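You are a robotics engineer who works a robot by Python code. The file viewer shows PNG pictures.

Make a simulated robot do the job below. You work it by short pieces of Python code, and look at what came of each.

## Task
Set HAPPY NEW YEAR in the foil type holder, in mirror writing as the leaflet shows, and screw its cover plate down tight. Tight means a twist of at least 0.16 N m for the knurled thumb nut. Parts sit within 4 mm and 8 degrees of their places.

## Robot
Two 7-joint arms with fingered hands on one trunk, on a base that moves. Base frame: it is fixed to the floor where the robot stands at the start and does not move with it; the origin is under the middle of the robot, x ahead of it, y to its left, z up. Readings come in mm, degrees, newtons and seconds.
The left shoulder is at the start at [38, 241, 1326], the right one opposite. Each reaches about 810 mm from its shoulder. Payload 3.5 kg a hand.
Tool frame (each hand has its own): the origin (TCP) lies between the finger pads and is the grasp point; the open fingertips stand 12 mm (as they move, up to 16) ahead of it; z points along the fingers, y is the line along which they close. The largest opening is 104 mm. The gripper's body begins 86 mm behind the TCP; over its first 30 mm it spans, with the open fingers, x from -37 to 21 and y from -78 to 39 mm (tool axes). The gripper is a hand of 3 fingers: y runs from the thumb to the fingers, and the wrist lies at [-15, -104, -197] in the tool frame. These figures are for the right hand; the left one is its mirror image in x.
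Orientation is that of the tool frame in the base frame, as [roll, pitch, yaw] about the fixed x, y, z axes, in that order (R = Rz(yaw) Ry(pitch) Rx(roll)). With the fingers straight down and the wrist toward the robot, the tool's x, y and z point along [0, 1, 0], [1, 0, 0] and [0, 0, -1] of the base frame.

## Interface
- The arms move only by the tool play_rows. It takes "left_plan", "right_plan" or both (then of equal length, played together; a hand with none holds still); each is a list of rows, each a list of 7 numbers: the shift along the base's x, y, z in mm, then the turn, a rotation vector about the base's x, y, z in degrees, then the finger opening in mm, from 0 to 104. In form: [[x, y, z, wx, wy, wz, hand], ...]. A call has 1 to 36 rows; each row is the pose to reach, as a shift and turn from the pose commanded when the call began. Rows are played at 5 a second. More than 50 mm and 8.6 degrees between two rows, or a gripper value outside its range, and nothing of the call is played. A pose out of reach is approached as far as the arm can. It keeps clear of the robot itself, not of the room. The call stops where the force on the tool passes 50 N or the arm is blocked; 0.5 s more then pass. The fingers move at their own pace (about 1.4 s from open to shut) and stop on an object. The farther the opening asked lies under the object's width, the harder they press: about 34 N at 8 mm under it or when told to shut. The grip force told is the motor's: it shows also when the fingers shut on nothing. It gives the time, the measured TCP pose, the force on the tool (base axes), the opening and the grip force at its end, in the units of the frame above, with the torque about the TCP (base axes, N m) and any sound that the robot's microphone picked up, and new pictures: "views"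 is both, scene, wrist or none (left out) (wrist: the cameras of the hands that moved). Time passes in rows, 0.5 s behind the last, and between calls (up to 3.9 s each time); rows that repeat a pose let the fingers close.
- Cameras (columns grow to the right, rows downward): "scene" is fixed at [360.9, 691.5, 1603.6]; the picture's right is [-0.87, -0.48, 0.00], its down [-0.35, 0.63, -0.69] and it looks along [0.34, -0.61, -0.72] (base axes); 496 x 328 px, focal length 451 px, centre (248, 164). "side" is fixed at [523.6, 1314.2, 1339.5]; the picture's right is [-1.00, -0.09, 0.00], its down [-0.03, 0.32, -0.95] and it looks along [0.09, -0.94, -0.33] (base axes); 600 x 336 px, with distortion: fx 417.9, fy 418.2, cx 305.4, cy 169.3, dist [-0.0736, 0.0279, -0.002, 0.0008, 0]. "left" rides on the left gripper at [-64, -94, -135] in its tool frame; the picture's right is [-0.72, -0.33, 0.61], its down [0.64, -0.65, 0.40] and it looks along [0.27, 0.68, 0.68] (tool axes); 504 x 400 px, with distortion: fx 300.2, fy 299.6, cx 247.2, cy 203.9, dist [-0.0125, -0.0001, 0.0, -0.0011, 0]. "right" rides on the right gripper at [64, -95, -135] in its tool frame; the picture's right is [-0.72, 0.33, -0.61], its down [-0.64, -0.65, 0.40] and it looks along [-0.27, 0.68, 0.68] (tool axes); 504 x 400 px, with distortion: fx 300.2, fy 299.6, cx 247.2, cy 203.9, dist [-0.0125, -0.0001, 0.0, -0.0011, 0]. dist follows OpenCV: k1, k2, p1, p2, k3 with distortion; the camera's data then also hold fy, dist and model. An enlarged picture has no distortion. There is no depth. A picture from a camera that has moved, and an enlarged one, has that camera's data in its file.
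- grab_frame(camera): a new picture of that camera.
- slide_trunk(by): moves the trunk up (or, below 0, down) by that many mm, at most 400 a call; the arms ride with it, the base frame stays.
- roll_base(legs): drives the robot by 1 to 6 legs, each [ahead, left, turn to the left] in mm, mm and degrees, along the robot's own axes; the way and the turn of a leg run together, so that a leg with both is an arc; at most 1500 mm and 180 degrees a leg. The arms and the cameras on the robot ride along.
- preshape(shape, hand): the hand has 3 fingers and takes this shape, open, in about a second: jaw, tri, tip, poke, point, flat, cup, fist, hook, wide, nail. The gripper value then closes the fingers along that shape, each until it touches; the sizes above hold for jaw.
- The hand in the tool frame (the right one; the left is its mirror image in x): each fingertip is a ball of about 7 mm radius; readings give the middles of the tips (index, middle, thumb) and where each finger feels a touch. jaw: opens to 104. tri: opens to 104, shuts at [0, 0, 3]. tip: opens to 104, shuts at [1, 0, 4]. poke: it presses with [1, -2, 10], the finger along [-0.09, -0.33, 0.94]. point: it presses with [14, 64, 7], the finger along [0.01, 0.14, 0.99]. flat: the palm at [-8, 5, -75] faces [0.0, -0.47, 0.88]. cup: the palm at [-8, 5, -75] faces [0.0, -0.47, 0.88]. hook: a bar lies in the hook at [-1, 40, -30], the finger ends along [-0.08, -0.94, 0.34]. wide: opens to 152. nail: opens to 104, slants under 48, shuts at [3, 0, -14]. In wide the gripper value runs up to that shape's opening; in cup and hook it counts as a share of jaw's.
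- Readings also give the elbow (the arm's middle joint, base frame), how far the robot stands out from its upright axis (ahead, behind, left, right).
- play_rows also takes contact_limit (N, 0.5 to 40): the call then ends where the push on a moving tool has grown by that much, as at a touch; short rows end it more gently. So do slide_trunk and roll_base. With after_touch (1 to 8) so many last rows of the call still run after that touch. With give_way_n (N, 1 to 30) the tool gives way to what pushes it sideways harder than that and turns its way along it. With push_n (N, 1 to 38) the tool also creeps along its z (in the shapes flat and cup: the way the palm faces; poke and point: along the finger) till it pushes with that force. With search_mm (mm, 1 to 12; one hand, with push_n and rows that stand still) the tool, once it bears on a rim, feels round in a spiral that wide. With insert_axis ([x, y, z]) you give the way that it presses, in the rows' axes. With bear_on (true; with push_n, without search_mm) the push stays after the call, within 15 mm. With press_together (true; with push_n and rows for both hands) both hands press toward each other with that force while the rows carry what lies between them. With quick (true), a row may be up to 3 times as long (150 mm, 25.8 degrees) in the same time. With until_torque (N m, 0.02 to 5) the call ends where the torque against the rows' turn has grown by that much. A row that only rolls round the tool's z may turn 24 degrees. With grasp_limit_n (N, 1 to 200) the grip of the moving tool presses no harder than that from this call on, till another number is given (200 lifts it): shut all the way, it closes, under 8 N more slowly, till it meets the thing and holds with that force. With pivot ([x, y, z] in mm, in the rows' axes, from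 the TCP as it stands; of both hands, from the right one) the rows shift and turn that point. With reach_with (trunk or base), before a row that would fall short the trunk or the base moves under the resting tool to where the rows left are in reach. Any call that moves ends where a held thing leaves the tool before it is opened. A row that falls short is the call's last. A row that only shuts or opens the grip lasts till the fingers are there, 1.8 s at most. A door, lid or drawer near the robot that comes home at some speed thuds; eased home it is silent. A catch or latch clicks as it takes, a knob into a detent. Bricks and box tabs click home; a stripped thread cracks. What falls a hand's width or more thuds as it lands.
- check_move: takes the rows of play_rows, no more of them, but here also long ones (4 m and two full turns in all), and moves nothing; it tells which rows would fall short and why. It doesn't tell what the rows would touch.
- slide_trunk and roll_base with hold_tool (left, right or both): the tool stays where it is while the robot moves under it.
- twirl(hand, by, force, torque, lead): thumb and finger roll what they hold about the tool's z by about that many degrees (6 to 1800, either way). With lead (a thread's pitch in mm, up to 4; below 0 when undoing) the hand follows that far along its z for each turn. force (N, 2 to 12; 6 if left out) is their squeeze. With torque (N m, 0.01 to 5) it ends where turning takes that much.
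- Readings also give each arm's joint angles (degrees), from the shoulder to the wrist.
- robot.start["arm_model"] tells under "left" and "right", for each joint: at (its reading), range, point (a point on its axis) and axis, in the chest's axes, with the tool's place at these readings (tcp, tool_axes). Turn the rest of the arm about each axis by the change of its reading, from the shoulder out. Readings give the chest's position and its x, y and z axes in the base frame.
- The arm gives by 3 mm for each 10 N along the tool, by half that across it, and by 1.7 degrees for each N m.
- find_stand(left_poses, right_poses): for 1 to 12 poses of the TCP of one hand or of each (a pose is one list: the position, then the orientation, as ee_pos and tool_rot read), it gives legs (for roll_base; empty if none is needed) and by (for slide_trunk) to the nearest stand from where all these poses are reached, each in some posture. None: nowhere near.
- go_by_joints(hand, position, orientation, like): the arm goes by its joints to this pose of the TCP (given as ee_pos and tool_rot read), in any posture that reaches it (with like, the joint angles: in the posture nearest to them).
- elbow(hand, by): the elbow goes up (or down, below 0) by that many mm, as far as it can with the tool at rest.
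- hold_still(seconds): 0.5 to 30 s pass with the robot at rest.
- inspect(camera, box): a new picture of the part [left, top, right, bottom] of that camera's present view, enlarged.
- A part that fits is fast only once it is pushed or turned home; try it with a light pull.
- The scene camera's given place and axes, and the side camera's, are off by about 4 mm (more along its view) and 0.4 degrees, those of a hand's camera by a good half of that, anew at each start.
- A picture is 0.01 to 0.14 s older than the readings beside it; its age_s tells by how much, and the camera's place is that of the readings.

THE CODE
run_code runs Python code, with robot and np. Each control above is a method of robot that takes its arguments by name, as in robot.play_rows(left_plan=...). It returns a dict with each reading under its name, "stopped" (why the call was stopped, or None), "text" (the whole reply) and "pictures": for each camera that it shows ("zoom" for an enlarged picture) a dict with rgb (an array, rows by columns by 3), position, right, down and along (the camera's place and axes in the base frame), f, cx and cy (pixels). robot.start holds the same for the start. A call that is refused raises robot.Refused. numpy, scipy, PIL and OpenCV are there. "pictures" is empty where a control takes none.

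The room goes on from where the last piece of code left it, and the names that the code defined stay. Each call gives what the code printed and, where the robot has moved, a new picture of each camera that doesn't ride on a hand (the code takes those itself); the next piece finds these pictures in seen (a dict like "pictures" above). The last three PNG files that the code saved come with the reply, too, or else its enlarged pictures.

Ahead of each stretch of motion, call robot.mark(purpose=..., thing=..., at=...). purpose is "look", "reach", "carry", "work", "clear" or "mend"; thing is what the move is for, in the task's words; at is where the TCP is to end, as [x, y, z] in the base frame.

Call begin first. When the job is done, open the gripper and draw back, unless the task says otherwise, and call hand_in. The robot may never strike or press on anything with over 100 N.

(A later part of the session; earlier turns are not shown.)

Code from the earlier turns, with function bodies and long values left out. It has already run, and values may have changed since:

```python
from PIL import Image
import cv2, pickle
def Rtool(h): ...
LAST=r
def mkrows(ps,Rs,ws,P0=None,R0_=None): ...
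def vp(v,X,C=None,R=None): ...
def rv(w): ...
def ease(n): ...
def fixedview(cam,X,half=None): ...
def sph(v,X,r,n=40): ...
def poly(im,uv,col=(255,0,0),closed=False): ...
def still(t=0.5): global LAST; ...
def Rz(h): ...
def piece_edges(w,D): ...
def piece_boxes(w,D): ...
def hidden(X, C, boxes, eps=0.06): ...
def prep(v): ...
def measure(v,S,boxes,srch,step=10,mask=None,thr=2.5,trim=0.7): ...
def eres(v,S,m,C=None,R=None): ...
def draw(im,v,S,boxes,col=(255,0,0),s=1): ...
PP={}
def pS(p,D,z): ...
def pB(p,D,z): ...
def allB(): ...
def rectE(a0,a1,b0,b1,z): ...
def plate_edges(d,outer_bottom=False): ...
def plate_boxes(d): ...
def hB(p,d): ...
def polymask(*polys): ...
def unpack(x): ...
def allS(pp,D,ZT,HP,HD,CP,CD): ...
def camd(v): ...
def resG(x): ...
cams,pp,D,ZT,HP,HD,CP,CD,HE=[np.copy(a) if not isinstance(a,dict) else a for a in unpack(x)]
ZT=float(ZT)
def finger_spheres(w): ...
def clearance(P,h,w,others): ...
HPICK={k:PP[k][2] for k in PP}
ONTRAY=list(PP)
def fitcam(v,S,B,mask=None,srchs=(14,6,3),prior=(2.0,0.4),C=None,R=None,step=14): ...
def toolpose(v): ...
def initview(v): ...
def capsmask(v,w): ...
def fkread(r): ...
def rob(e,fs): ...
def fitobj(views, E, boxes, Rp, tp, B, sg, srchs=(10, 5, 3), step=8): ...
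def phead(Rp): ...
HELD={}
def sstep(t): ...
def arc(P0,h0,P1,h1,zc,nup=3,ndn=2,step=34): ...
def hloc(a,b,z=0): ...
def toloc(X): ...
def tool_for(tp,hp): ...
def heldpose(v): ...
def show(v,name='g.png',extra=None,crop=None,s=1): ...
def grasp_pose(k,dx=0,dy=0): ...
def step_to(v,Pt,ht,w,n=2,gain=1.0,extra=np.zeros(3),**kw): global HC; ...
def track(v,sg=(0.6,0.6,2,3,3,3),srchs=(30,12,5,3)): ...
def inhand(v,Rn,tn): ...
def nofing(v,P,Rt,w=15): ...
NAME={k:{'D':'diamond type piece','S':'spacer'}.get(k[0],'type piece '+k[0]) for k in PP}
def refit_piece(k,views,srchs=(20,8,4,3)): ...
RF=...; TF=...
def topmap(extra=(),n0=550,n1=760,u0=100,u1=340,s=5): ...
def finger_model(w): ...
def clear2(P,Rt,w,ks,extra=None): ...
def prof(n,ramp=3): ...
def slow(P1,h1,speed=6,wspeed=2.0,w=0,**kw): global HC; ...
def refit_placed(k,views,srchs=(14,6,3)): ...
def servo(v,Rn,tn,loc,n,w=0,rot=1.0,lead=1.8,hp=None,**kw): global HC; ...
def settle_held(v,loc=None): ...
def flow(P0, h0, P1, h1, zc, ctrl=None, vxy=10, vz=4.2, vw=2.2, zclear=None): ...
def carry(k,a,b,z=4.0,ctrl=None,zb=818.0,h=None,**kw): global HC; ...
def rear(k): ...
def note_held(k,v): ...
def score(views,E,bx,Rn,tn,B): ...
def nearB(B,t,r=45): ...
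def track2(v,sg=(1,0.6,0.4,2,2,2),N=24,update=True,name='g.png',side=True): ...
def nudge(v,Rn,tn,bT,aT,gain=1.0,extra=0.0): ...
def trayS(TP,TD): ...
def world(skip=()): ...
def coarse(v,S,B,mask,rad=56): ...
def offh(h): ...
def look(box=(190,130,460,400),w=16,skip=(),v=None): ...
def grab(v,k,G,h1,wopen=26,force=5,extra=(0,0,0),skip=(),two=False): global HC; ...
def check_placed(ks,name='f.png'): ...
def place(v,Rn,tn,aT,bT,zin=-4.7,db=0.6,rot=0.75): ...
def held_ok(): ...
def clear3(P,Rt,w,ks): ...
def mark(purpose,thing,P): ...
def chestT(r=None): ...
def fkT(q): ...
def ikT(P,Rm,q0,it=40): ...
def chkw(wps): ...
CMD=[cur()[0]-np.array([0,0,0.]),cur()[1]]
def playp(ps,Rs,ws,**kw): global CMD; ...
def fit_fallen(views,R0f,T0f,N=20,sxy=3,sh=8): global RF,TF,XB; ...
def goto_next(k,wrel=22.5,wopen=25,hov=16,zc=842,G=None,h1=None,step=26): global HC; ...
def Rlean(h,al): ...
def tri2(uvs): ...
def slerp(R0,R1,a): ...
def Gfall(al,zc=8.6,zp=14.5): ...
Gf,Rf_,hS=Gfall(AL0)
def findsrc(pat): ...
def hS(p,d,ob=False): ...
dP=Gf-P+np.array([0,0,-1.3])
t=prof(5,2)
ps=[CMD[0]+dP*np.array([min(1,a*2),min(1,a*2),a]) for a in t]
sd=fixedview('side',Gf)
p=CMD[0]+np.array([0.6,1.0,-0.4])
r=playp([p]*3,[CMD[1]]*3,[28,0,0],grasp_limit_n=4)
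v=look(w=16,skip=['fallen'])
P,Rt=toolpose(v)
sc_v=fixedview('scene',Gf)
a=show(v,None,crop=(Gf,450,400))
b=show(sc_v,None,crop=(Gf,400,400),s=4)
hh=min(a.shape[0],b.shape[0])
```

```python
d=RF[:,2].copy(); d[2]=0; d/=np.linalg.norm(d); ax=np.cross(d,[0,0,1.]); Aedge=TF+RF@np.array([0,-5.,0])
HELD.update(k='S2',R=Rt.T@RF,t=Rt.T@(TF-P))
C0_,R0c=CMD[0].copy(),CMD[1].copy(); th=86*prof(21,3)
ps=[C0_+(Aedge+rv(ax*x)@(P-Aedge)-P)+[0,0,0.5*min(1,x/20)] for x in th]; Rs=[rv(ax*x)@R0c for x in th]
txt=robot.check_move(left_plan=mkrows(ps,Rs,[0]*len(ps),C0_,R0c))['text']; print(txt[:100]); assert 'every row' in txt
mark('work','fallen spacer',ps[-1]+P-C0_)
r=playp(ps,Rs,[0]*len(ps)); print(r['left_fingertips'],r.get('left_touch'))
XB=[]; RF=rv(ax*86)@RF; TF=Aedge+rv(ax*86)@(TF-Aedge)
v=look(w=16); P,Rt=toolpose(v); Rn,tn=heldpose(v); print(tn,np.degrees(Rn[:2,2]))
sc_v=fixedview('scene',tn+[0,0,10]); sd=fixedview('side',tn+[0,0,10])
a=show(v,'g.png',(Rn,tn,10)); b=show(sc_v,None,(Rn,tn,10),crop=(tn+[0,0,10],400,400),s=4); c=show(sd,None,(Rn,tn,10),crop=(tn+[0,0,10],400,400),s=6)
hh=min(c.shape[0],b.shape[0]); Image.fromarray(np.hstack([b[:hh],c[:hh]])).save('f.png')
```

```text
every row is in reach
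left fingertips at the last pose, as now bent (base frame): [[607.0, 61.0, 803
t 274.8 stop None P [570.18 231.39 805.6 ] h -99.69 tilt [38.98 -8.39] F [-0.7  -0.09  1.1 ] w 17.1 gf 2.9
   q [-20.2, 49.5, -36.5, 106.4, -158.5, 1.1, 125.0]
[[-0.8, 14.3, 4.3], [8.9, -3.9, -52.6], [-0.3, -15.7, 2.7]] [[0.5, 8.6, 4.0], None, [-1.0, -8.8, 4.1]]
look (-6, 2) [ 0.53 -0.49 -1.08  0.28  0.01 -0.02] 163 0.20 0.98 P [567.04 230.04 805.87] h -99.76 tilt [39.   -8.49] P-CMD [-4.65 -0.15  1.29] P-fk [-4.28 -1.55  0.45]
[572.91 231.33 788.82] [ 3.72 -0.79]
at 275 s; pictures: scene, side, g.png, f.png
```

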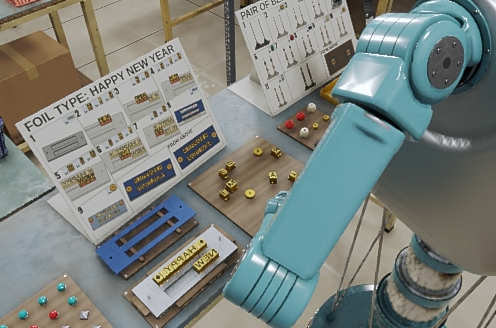

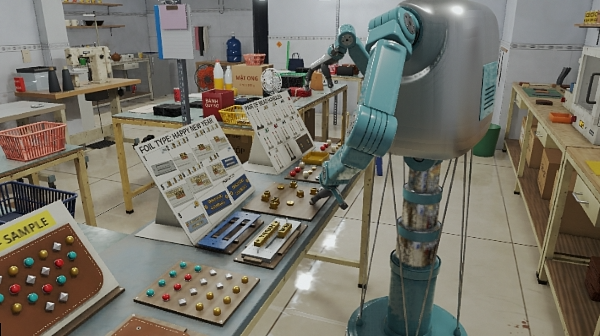

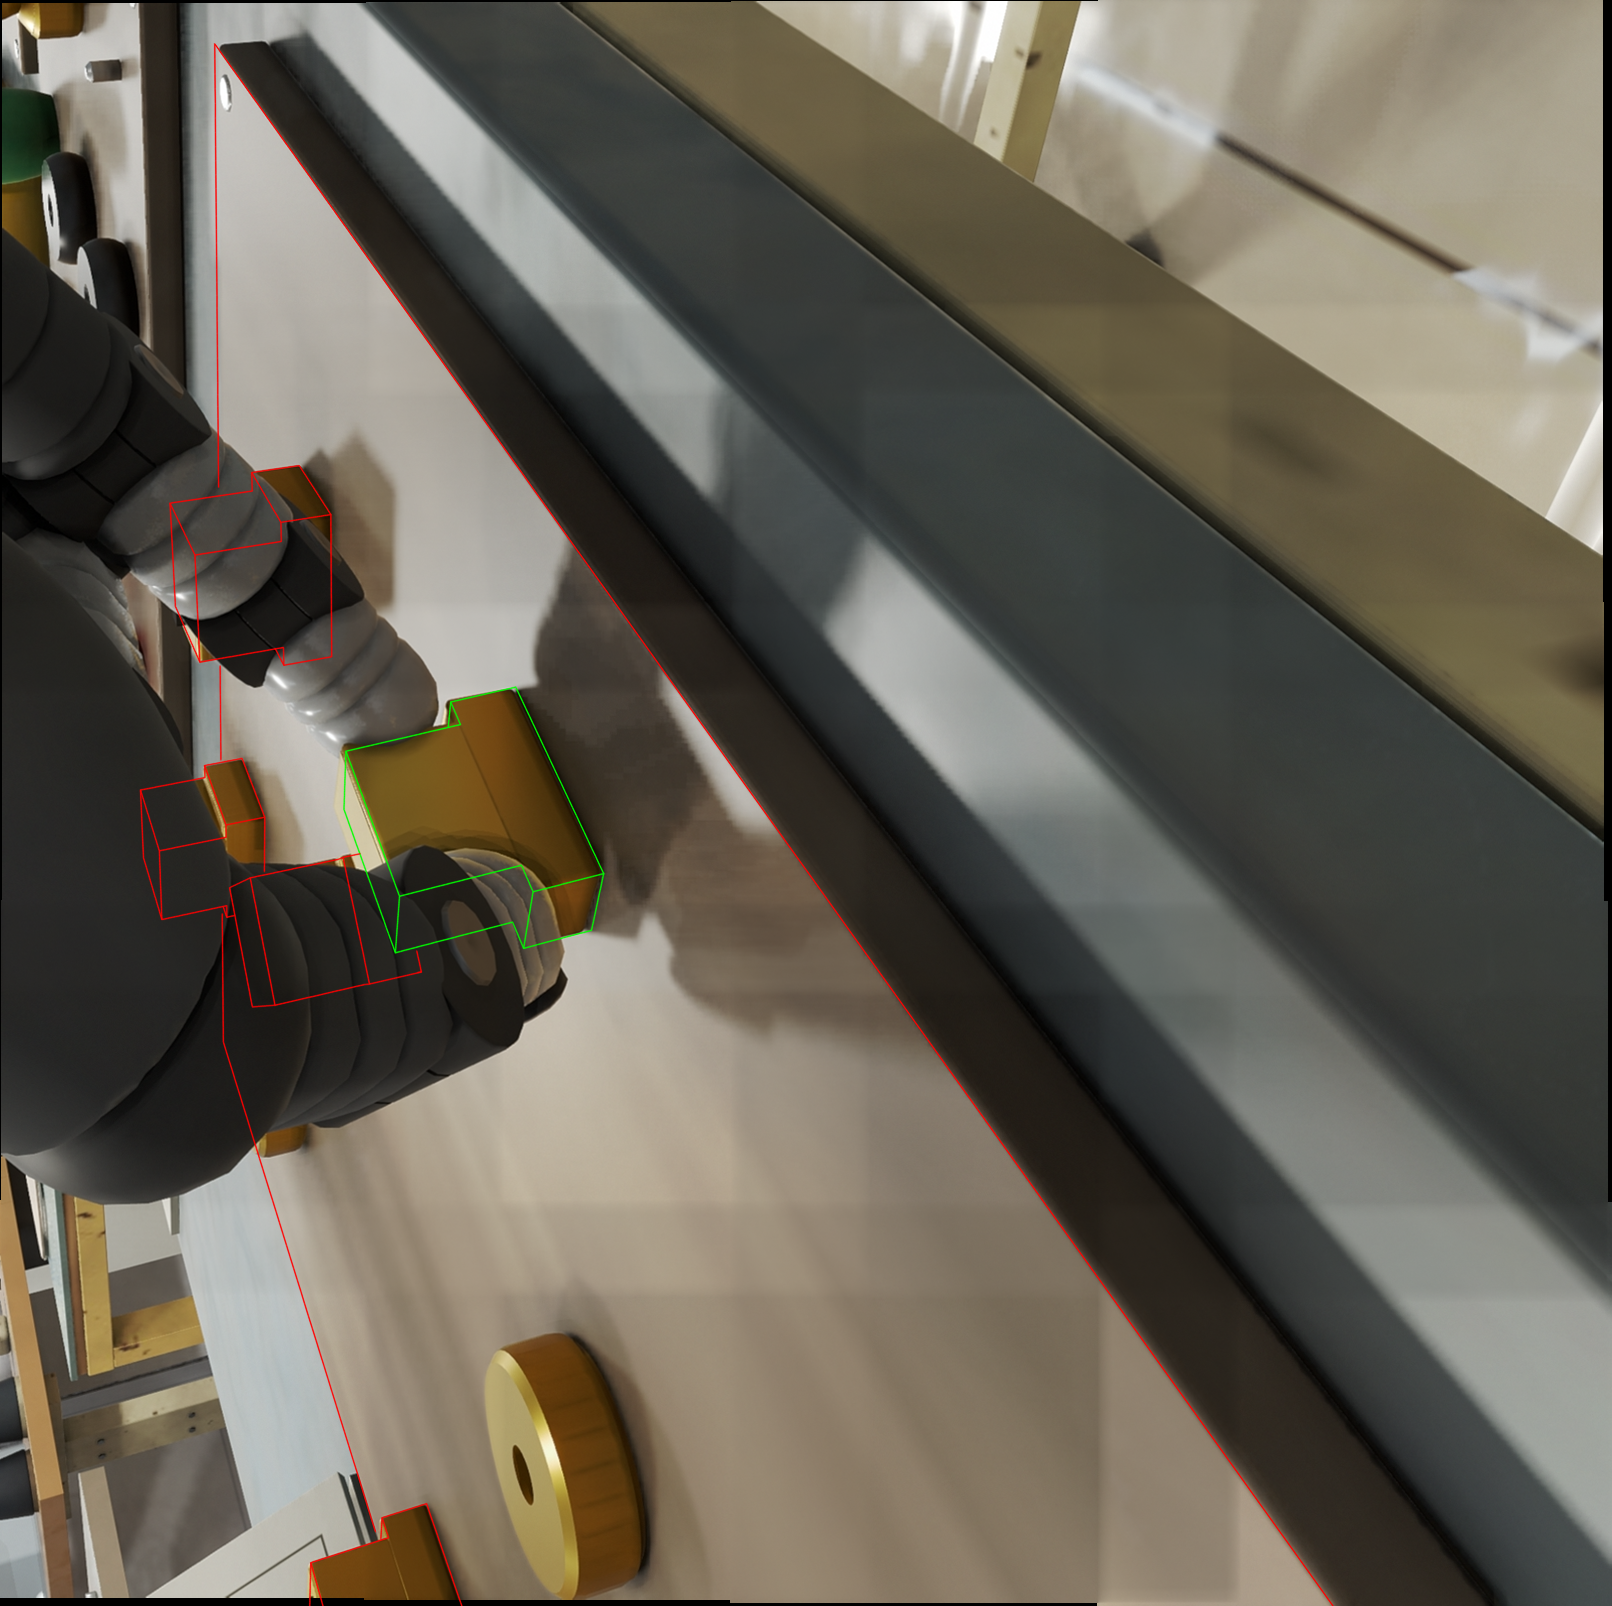

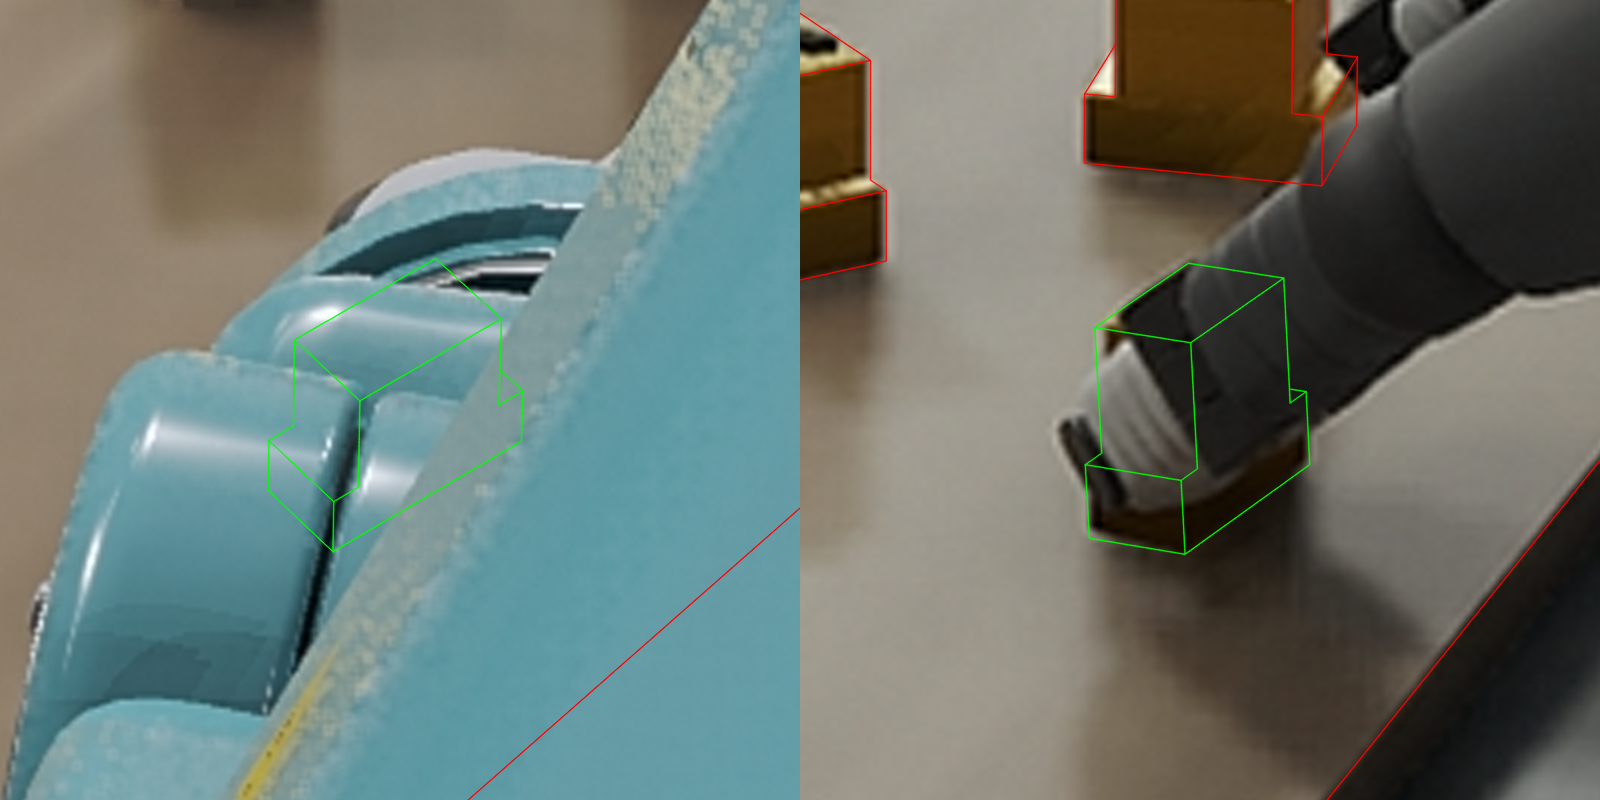

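```python
HELD.clear(); PP['S2']=np.array([572.6,231.3,-99.5,10.0]); HPICK['S2']=-99.5; ONTRAY.append('S2')
refit_piece('S2',[(v,capsmask(v,16),1)],srchs=(10,5,3))
G,h1=grasp_pose('S2'); OFF=np.array([-5.2,1.0,2.8]); print(G,h1)
C0_,R0c=CMD[0].copy(),CMD[1].copy(); t=prof(9,2); P1=G+[0,0,5]-OFF
ps=[C0_]+[C0_+(P1-C0_)*np.array([a,a,min(1,a*2)]) for a in t]; Rs=[R0c]+[slerp(R0c,Rtool(h1),a) for a in t]
txt=robot.check_move(left_plan=mkrows(ps,Rs,[29]*len(ps),C0_,R0c))['text']; print(txt[:100]); assert 'every row' in txt
mark('reach','fallen spacer',G)
r=playp(ps,Rs,[29]*len(ps)); HC=h1; print(r['left_fingertips'],r.get('left_touch'))
v=look(w=29,skip=['S2']); refit_piece('S2',[(v,capsmask(v,29),1)]); G,h1=grasp_pose('S2'); show(v,crop=(G,500,450)); print(G,h1)
```

```text
S2 [ 0.01  0.37  0.01 -0.01  0.01  0.23] [(73, 0.72)] [572.61 231.67 -99.27  10.  ]
[572.34 229.99 807.91] -99.26964841609922
every row is in reach
left fingertips at the last pose, as now bent (base frame): [[610.0, 58.0, 807
t 277.9 stop None P [574.55 229.78 811.1 ] h -98.90 tilt [-0.03 -0.2 ] F [-0.6  -0.47 -0.1 ] w 29.7 gf 0.0
   q [12.1, 52.8, -49.7, 101.0, -101.0, 45.5, 115.2]
[[-0.8, 20.7, 3.8], [9.2, -3.4, -47.9], [0.4, -22.0, 3.5]] None
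look (8, 0) [-0.12  0.03 -0.05  0.    0.02 -0.07] 126 0.80 0.65 P [571.42 227.71 812.57] h -99.20 tilt [ 0.02 -0.25] P-CMD [-6.12 -1.28  2.47] P-fk [-3.92 -0.88  2.12]
S2 [ 0.65 -2.58  0.   -0.01  0.07  0.43] [(97, 0.58)] [573.25 229.09 -98.84  10.  ]
[572.99 227.41 807.91] -98.83942958570903
at 278 s; pictures: scene, side, g.png
```

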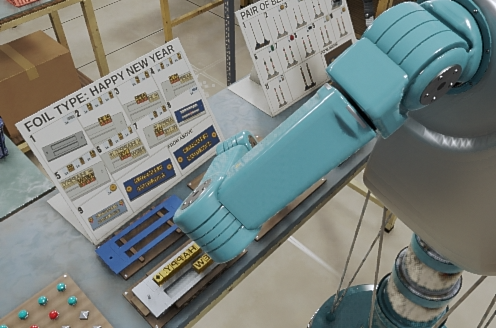

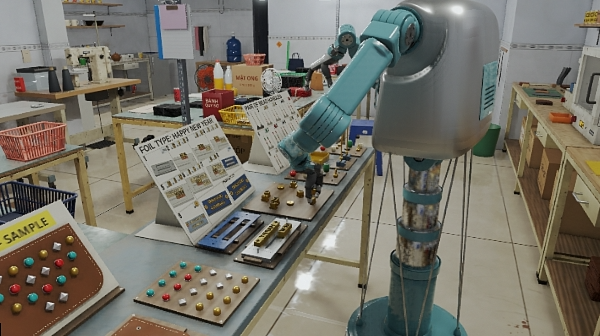

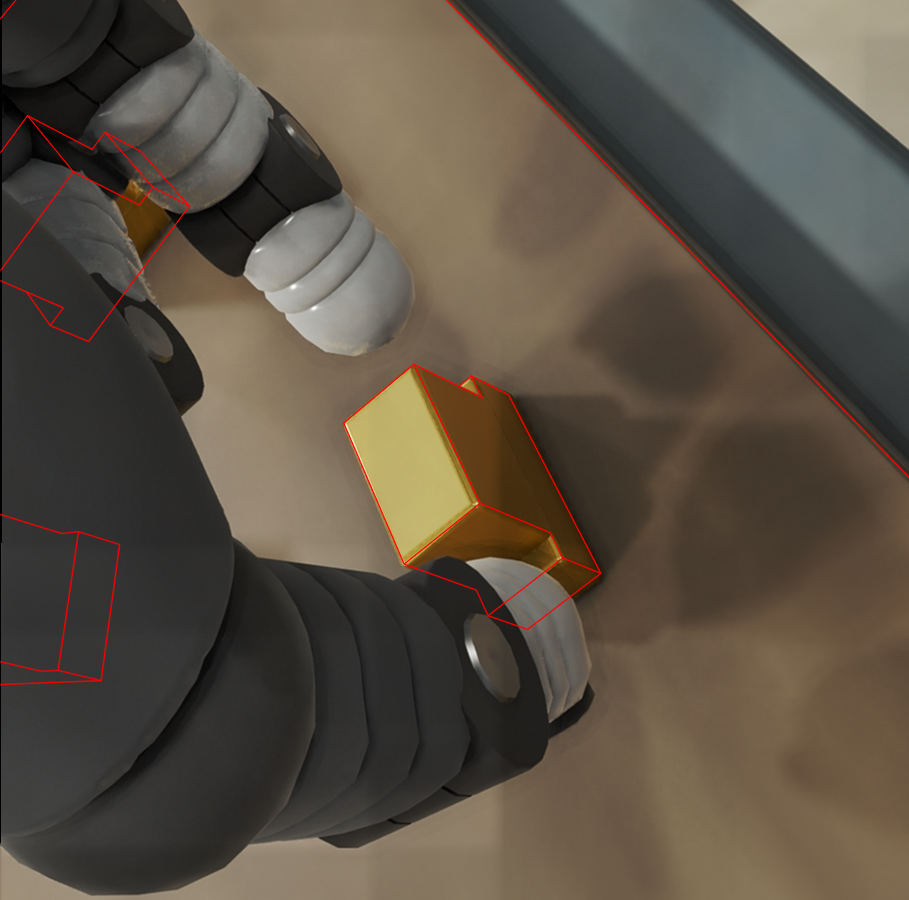

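```python
P,Rt=toolpose(v); sd=fixedview('side',np.r_[PP['S2'][:2],800])
old=PP['S2'].copy(); rel=Rt.T@(np.r_[old[:2],ZT]-P); print(rel)
Image.fromarray(show(sd,None,crop=(np.r_[PP['S2'][:2],802],400,350),s=6)).save('h.png')
v2=look(w=29,v=v); P2,Rt2=toolpose(v2); refit_piece('S2',[(v2,capsmask(v2,29),1)]); print(Rt2.T@(np.r_[PP['S2'][:2],ZT]-P2))
```

```text
[ 1.56 -1.75 23.06]
look (8, 0) [-0.82  0.04 -0.4   0.03  0.3  -0.08] 183 0.67 0.71 P [571.37 227.67 812.52] h -99.19 tilt [ 0.3  -0.28] P-CMD [-6.17 -1.32  2.41] P-fk [-3.97 -0.93  2.06]
S2 [-0.04  0.01  0.   -0.01  0.07 -0.08] [(99, 0.54)] [573.2  229.09 -98.92  10.  ]
[ 1.44 -1.79 23.01]
at 278 s; pictures: h.png
```

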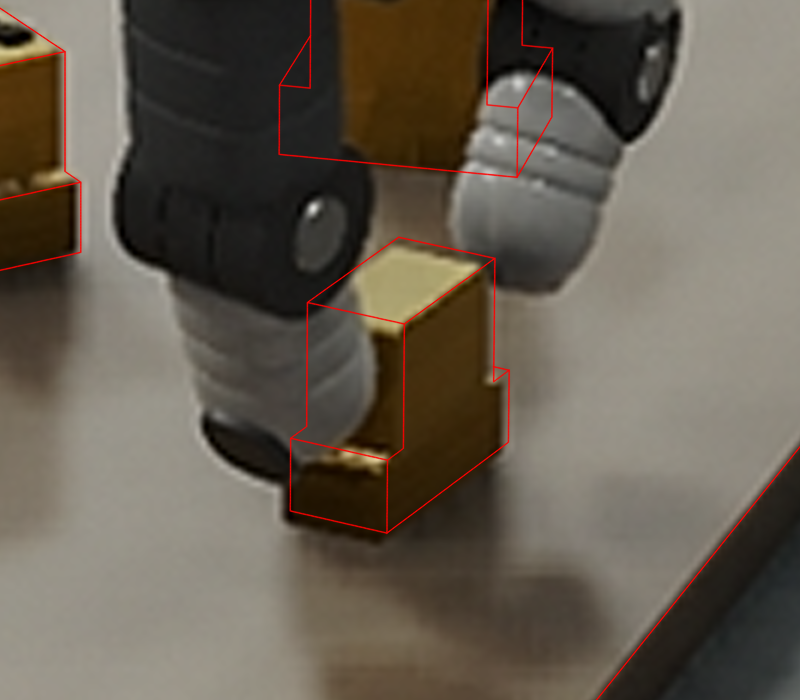

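```python
G,h1=grasp_pose('S2'); NAME['S2']='spacer'; PP['S2'][:2]=[572.9,230.6]
v=grab(v2,'S2',G,h1,wopen=27,extra=(0,0,-0.5)); print(held_ok(),HELD['t'])
```

```text
t 280.6 stop None P [577.92 229.97 807.3 ] h -98.80 tilt [-0.13 -0.18] F [-0.59  0.25 -0.7 ] w 16.0 gf 5.0
   q [12.2, 52.3, -49.7, 99.7, -100.5, 45.4, 114.1]
[[-1.2, 13.0, 3.6], [8.6, -3.6, -52.4], [0.3, -15.8, 1.6]] [[-1.5, 8.5, 3.8], None, [-0.3, -9.5, 2.8]]
look (-10, -2) [-0.02 -0.04  0.05  0.02 -0.03 -0.08] 129 0.11 1.00 P [573.29 229.23 807.42] h -98.92 tilt [-0.03 -0.27] P-CMD [-5.81  0.49  2.43] P-fk [-4.39 -0.69  1.36]
held S2 moved [-0.21  0.76  0.  ] [(77, 0.35)] score 110 in tool [-0.93 -2.1  17.9 ] rot [ 0.42 -0.29  0.46]
True [-0.93 -2.1  17.9 ]
at 281 s; pictures: scene, side, f.png
```

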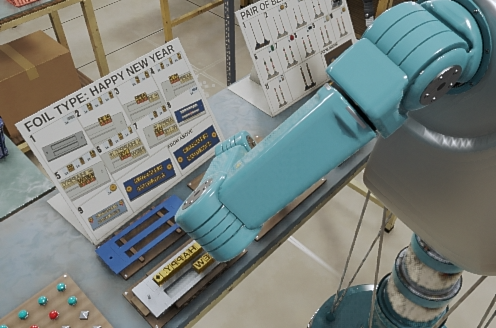

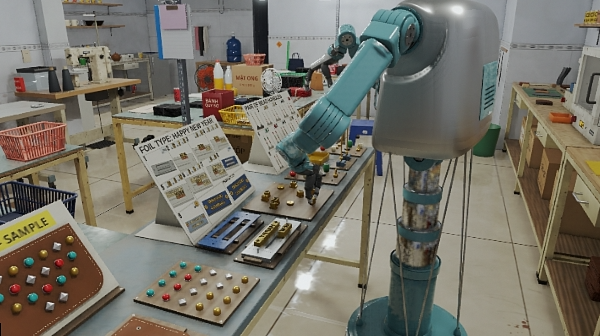

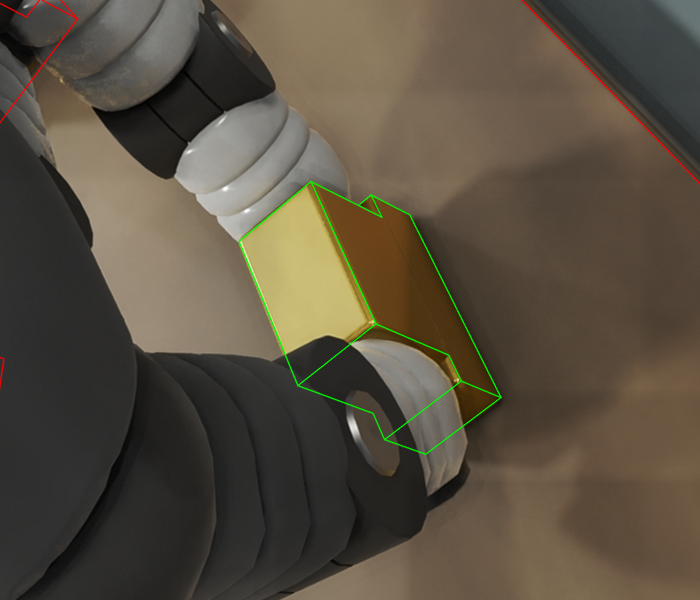

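```python
OFF=np.array([-3.0,2.0,2.8])
aT=-HD[2]; bT=rear('W')+5+0.45; print(bT)
r=carry('S2',aT,bT+2.5,z=4.5,vxy=8,vw=2.7)
v=look(); Rn,tn=track2(v)
```

```text
-4.190152161630793
t 286.1 stop None P [576.94 349.91 834.7 ] h -54.00 tilt [ 0.18 -0.24] F [-0.3   0.33  0.4 ] w 16.1 gf 5.0
   q [-29.9, 67.5, -17.3, 112.9, -125.0, 18.7, 165.8]
25 [[-1.2, 13.0, 3.6], [7.9, -2.8, -57.4], [0.3, -15.8, 1.6]] [[0.2, 7.8, 4.1], None, [0.6, -9.5, 2.6]]
t 291.3 stop None P [576.74 497.11 820.7 ] h 1.10 tilt [0.2 0. ] F [-0.43  0.82 -1.3 ] w 14.1 gf 4.6
   q [-33.1, 10.4, 36.1, 108.7, -140.5, 47.8, 160.7]
25 [[-1.2, 13.0, 3.6], [7.9, -2.8, -57.4], [0.2, -14.9, 3.2]] [[-0.1, 10.2, 3.7], None, [0.4, -8.8, 2.9]]
look (0, -2) [-0.54 -1.37 -0.62 -0.26  0.28 -0.32] 683 0.70 0.70 P [575.1  496.33 821.26] h 1.13 tilt [0.28 0.01] P-CMD [-3.67  1.62  0.52] P-fk [-1.33 -0.19  0.76]
track [126. 125. 125. 124. 124.] [(96, 0.28), (33, 0.27)] in tool [-0.89 -2.1  17.74] [-0.7   1.03  1.68] | local [-18.54  -2.03   2.37] h -0.91 tilt [-0.97 -1.04]
at 291 s; pictures: scene, side, g.png
```

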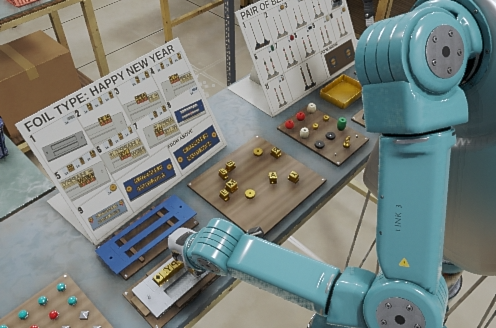

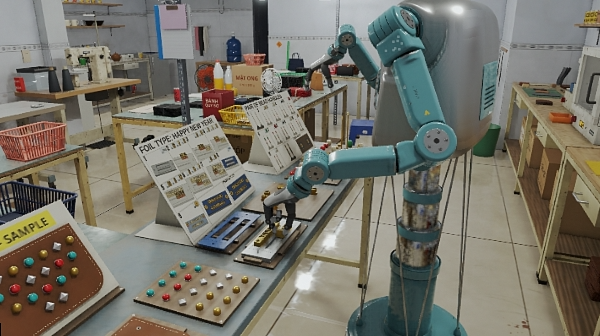

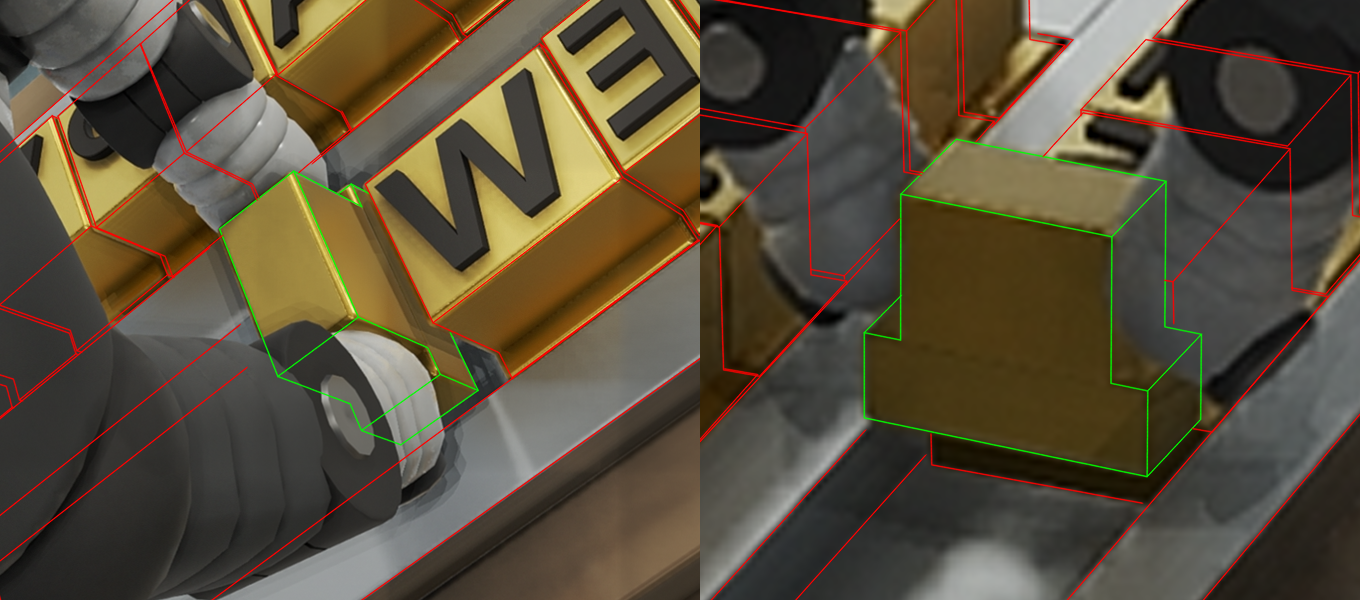

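```python
v,Rn,tn=place(v,Rn,tn,aT,bT,zin=-4.6)
```

```text
servo dP [ 0.79 -1.29 -0.91] drot [-0.79  0.72  0.68]
t 292.2 stop None P [577.68 494.04 819.4 ] h 1.49 tilt [-0.48 -0.71] F [-0.62 -0.38 -0.5 ] w 14.2 gf 4.2
   q [-32.4, 10.5, 36.1, 108.4, -140.8, 48.9, 161.5]
look (4, -4) [-0.89 -0.39 -0.02 -0.13  0.22  0.  ] 671 0.70 0.68 P [576.09 494.64 820.62] h 1.48 tilt [-0.5  -0.91] P-CMD [-3.48  1.22  0.8 ] P-fk [-1.6  -0.41  1.1 ]
track [115. 115. 115. 114. 114.] [(88, 0.3), (33, 0.34)] in tool [-0.7  -1.96 18.01] [-0.42  1.22  1.73] | local [-17.67  -3.83   1.51] h -0.60 tilt [ 0.1  -0.31]
servo dP [-0.29 -0.46 -6.11] drot [-0. -0.  0.]
t 293.7 stop stopped in row 4 (left hand): the force on the tool changed by as much as was asked; the commanded pose now lies on the row's line, as far along as the tool got P [578.24 492.75 817.8 ] h 1.49 tilt [-0.48 -0.71] F [-0.27  0.24 -1.1 ] w 15.5 gf 4.8
   q [-32.1, 10.3, 35.9, 107.9, -141.0, 48.7, 161.2]
look (12, -8) [-0.57 -0.69 -0.41 -0.2   0.18 -0.04] 661 0.72 0.65 P [576.51 494.22 818.23] h 1.53 tilt [-0.54 -0.84] P-CMD [-2.85  1.13  1.57] P-fk [-1.13  0.2   1.77]
track [101. 101.  99.  99.  98.] [(82, 0.51), (33, 0.24)] in tool [-0.44 -2.32 18.03] [1.62 1.28 0.49] | local [-17.64  -3.99  -0.91] h 0.68 tilt [ 2.18 -0.4 ]
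target -17.965372915565357 -4.190152161630793
at 294 s; pictures: scene, side, g.png
```

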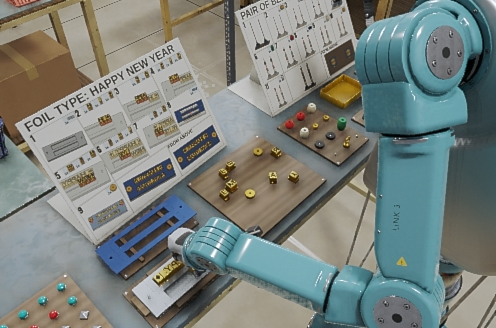

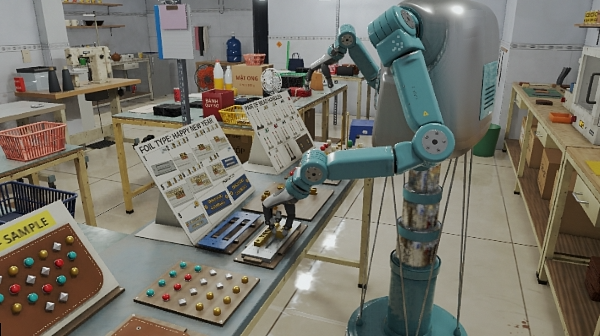

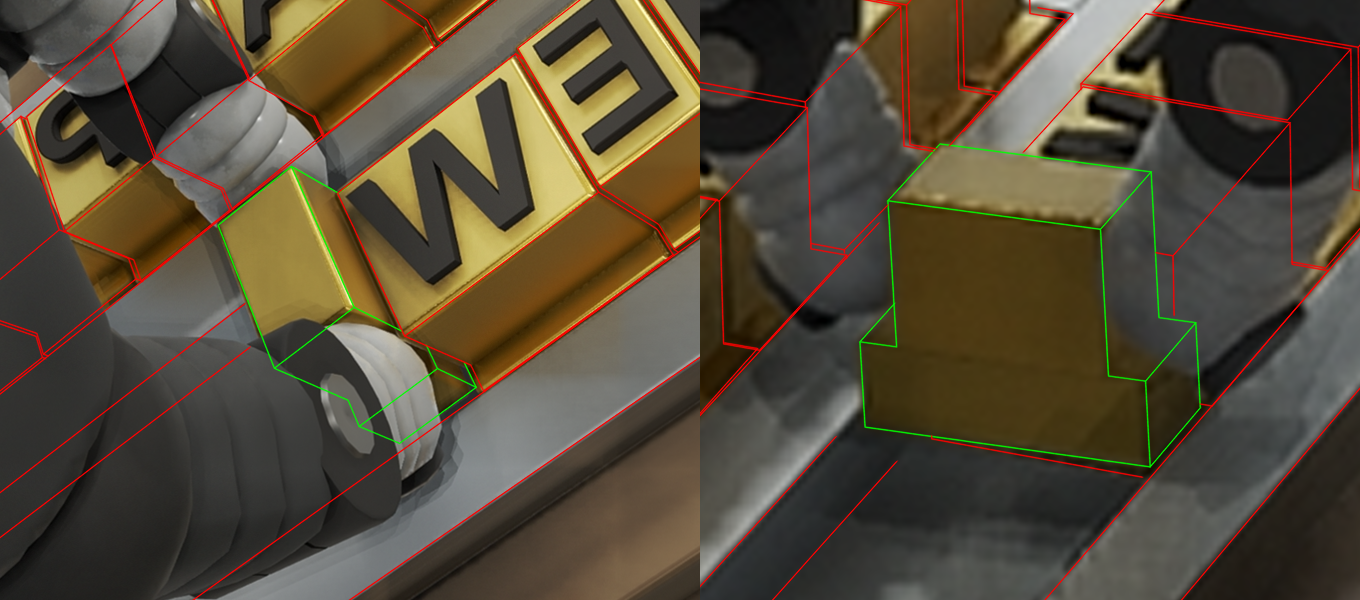

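```python
P,Rt=toolpose(v); print(LAST['left_fingertips'],LAST.get('left_touch'))
print([toloc(P+Rt@np.array(x)) for x in LAST['left_fingertips']]); print([toloc(P+Rt@np.array(x)) for x in LAST['left_touch'] if x is not None])
sc_v=fixedview('scene',tn+[0,0,10]); a=show(sc_v,None,(Rn,tn,10),crop=(tn+[0,0,10],400,350),s=4)
im=v['rgb']; c=vp(v,tn+[0,0,10]).astype(int); b=cv2.resize(im[c[1]-175:c[1]+175,c[0]-200:c[0]+200],None,fx=2,fy=2,interpolation=cv2.INTER_CUBIC)
hh=min(a.shape[0],b.shape[0]); Image.fromarray(np.hstack([a[:hh],b[:hh]])).save('f.png')
```

```text
[[0.1, 12.3, 4.0], [7.9, -2.8, -57.4], [0.0, -14.8, 2.0]] [[0.5, 9.7, 4.0], None, [0.3, -8.7, 2.8]]
[array([-2.9 , -2.95, 12.97]), array([-17.57,   5.44,  74.4 ]), array([-29.97,  -3.57,  15.24])]
[array([-5.5 , -2.6 , 12.99]), array([-23.88,  -3.16,  14.37])]
at 294 s; pictures: f.png
```

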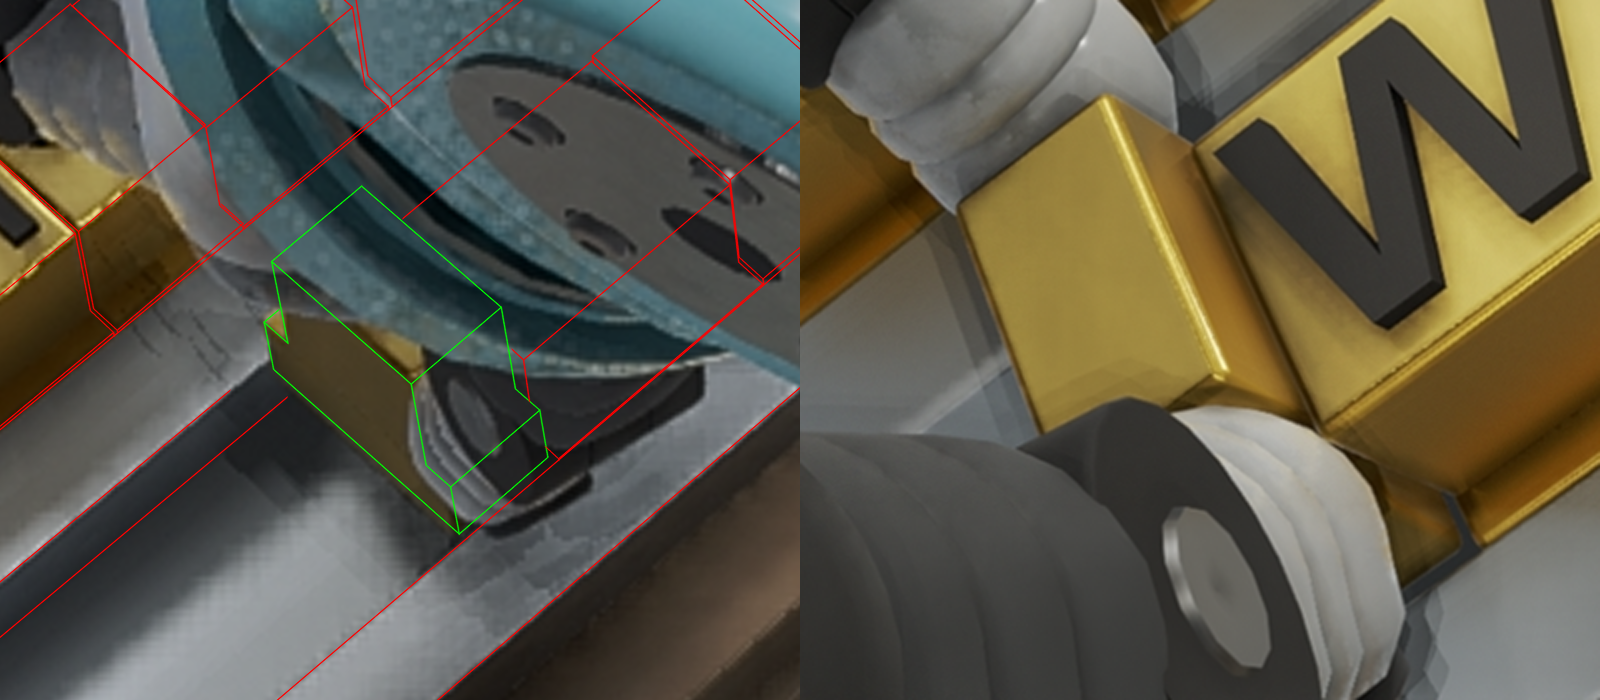

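```python
d=Rz(HP[3])@np.array([-0.6,0.9,0]); C0_=CMD[0].copy()
r=playp([C0_+d+[0,0,0.2],C0_+d+[0,0,-1.3],C0_+d+[0,0,-2.8]],[CMD[1]]*3,[0]*3,contact_limit=3)
v=look(); Rn,tn=track2(v,N=14); print(r['left_fingertips'],r.get('left_touch'))
```

```text
t 294.6 stop None P [577.39 493.97 813.  ] h 1.49 tilt [-0.48 -0.71] F [ 0.25 -0.14 -0.2 ] w 15.6 gf 4.8
   q [-32.1, 10.3, 35.9, 107.2, -140.6, 48.1, 160.7]
look (16, -4) [-1.   -1.62 -0.45 -0.46  0.3  -0.15] 649 0.73 0.67 P [575.8  495.4  815.26] h 1.64 tilt [-0.42 -0.58] P-CMD [-2.95  1.41  1.4 ] P-fk [-1.04  0.05  1.61]
track [106. 105. 104. 100.  99.] [(79, 0.2), (29, 0.27)] in tool [-0.93 -2.75 17.34] [2.   1.04 0.94] | local [-18.71  -3.23  -3.19] h 0.34 tilt [ 2.43 -0.42]
[[-0.9, 13.1, 4.1], [7.9, -2.8, -57.4], [0.0, -14.8, 2.0]] [[-0.3, 9.0, 4.2], None, [-0.5, -8.4, 3.3]]
at 295 s; pictures: scene, side, g.png
```

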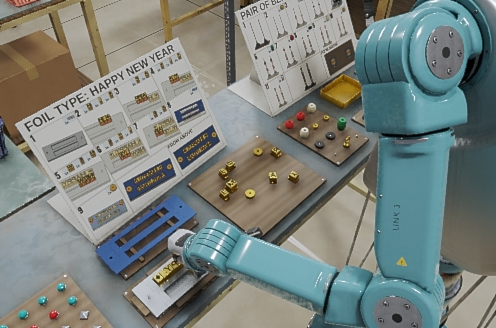

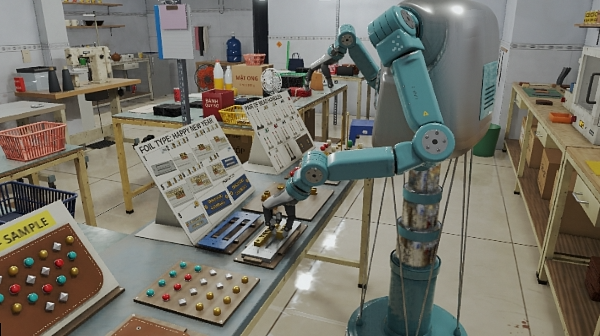

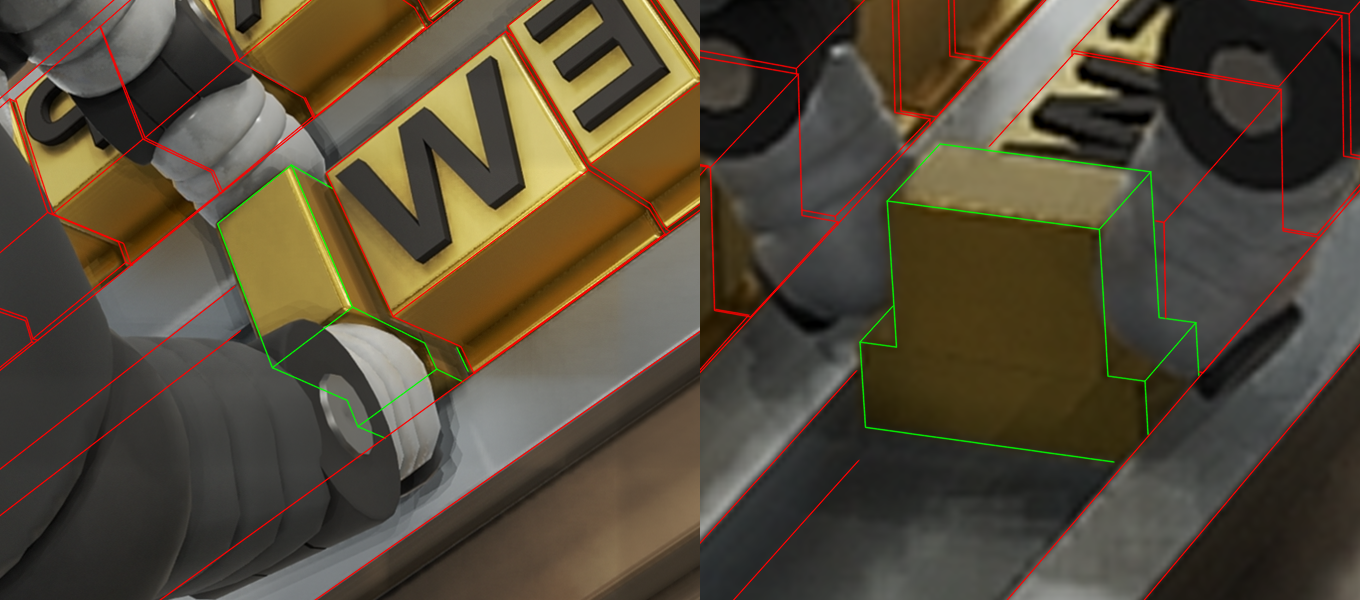

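```python
d=Rz(HP[3])@np.array([0.2,-0.6,-1.4]); C0_=CMD[0].copy()
r=playp([C0_+d*0.6,C0_+d],[CMD[1]]*2,[0]*2,contact_limit=2.5)
v=look(); Rn,tn=track2(v,N=14)
```

```text
t 295.2 stop None P [576.48 493.1  813.2 ] h 1.49 tilt [-0.48 -0.71] F [-0.25 -1.   -0.4 ] w 15.6 gf 5.2
   q [-31.9, 10.3, 35.8, 107.0, -140.7, 48.0, 160.6]
look (16, -8) [-0.56 -1.75 -1.06 -0.55  0.27 -0.19] 634 0.77 0.65 P [575.92 495.21 814.31] h 1.68 tilt [-0.44 -0.49] P-CMD [-3.04  1.83  1.85] P-fk [-1.93  0.13  1.38]
track [109. 107. 101. 101.  99.] [(75, 0.23), (28, 0.19)] in tool [-0.78 -2.84 17.28] [2.28 1.56 1.18] | local [-18.69  -3.23  -4.08] h 0.16 tilt [ 2.74 -1.02]
at 295 s; pictures: scene, side, g.png
```

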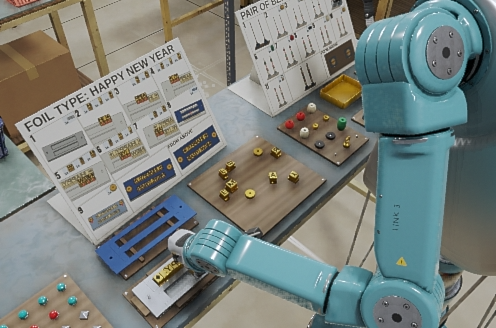

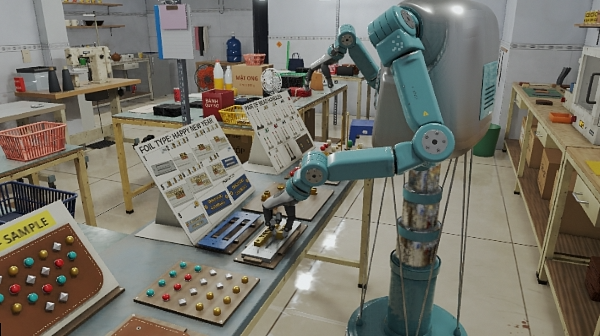

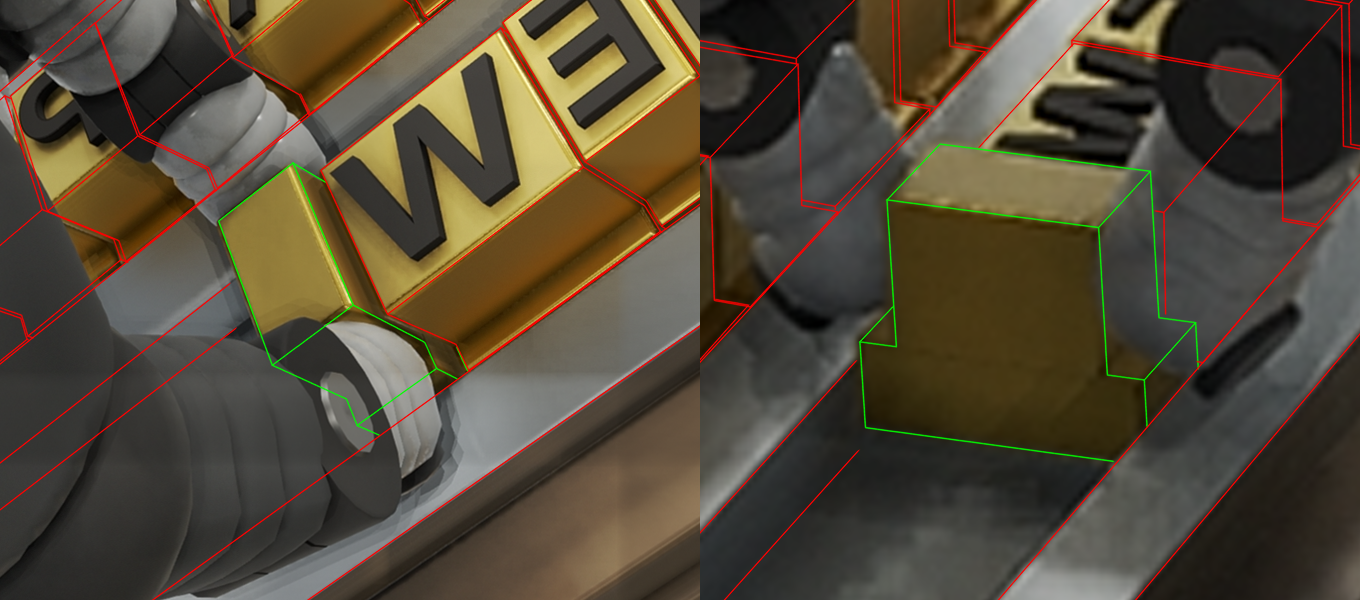

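```python
OFF=np.array([-6.4,2.6,3.5]); settle_held(v); G,h1=goto_next('Y2',wrel=21,wopen=26,hov=17)
v=look(w=26); refit_piece('Y2',[(v,capsmask(v,26),1)]); G,h1=grasp_pose('Y2'); show(v,crop=(G,500,450)); check_placed(['S2'])
print(G,h1)
```

```text
t 296.3 stop None P [576.58 493.12 813.5 ] h 1.49 tilt [-0.48 -0.71] F [-0.03  0.1   0.6 ] w 21.4 gf 0.0
   q [-31.9, 10.3, 35.8, 107.0, -140.8, 48.0, 160.6]
t 303.1 stop None P [600.47 150.4  822.2 ] h -172.90 tilt [-0.22  0.17] F [ 0.45 -0.5   0.  ] w 22.9 gf 0.3
   q [34.9, 19.1, -52.3, 70.9, -111.6, 100.4, 59.1]
look (0, 12) [-0.13 -0.1  -0.93 -0.15 -0.24 -0.74] 270 0.44 0.72 P [595.28 151.48 822.69] h -172.63 tilt [-0.24 -0.1 ] P-CMD [-8.4   2.32  1.28] P-fk [-5.68  0.74  1.34]
Y2 [-0.56  0.03 -0.    0.02 -0.02 -0.16] [(107, 0.5)] [598.41 151.98 186.47  15.6 ]
placed S2 d [ 0.36 -0.35  0.    0.12 -0.    0.45] [(30, 0.31), (23, 0.13)] local [-17.61  -3.56  -7.67] h 0.45 edges -8.56 1.44
[596.72 151.79 807.91] -173.52709532365873
at 303 s; pictures: scene, side, g.png, f.png
```

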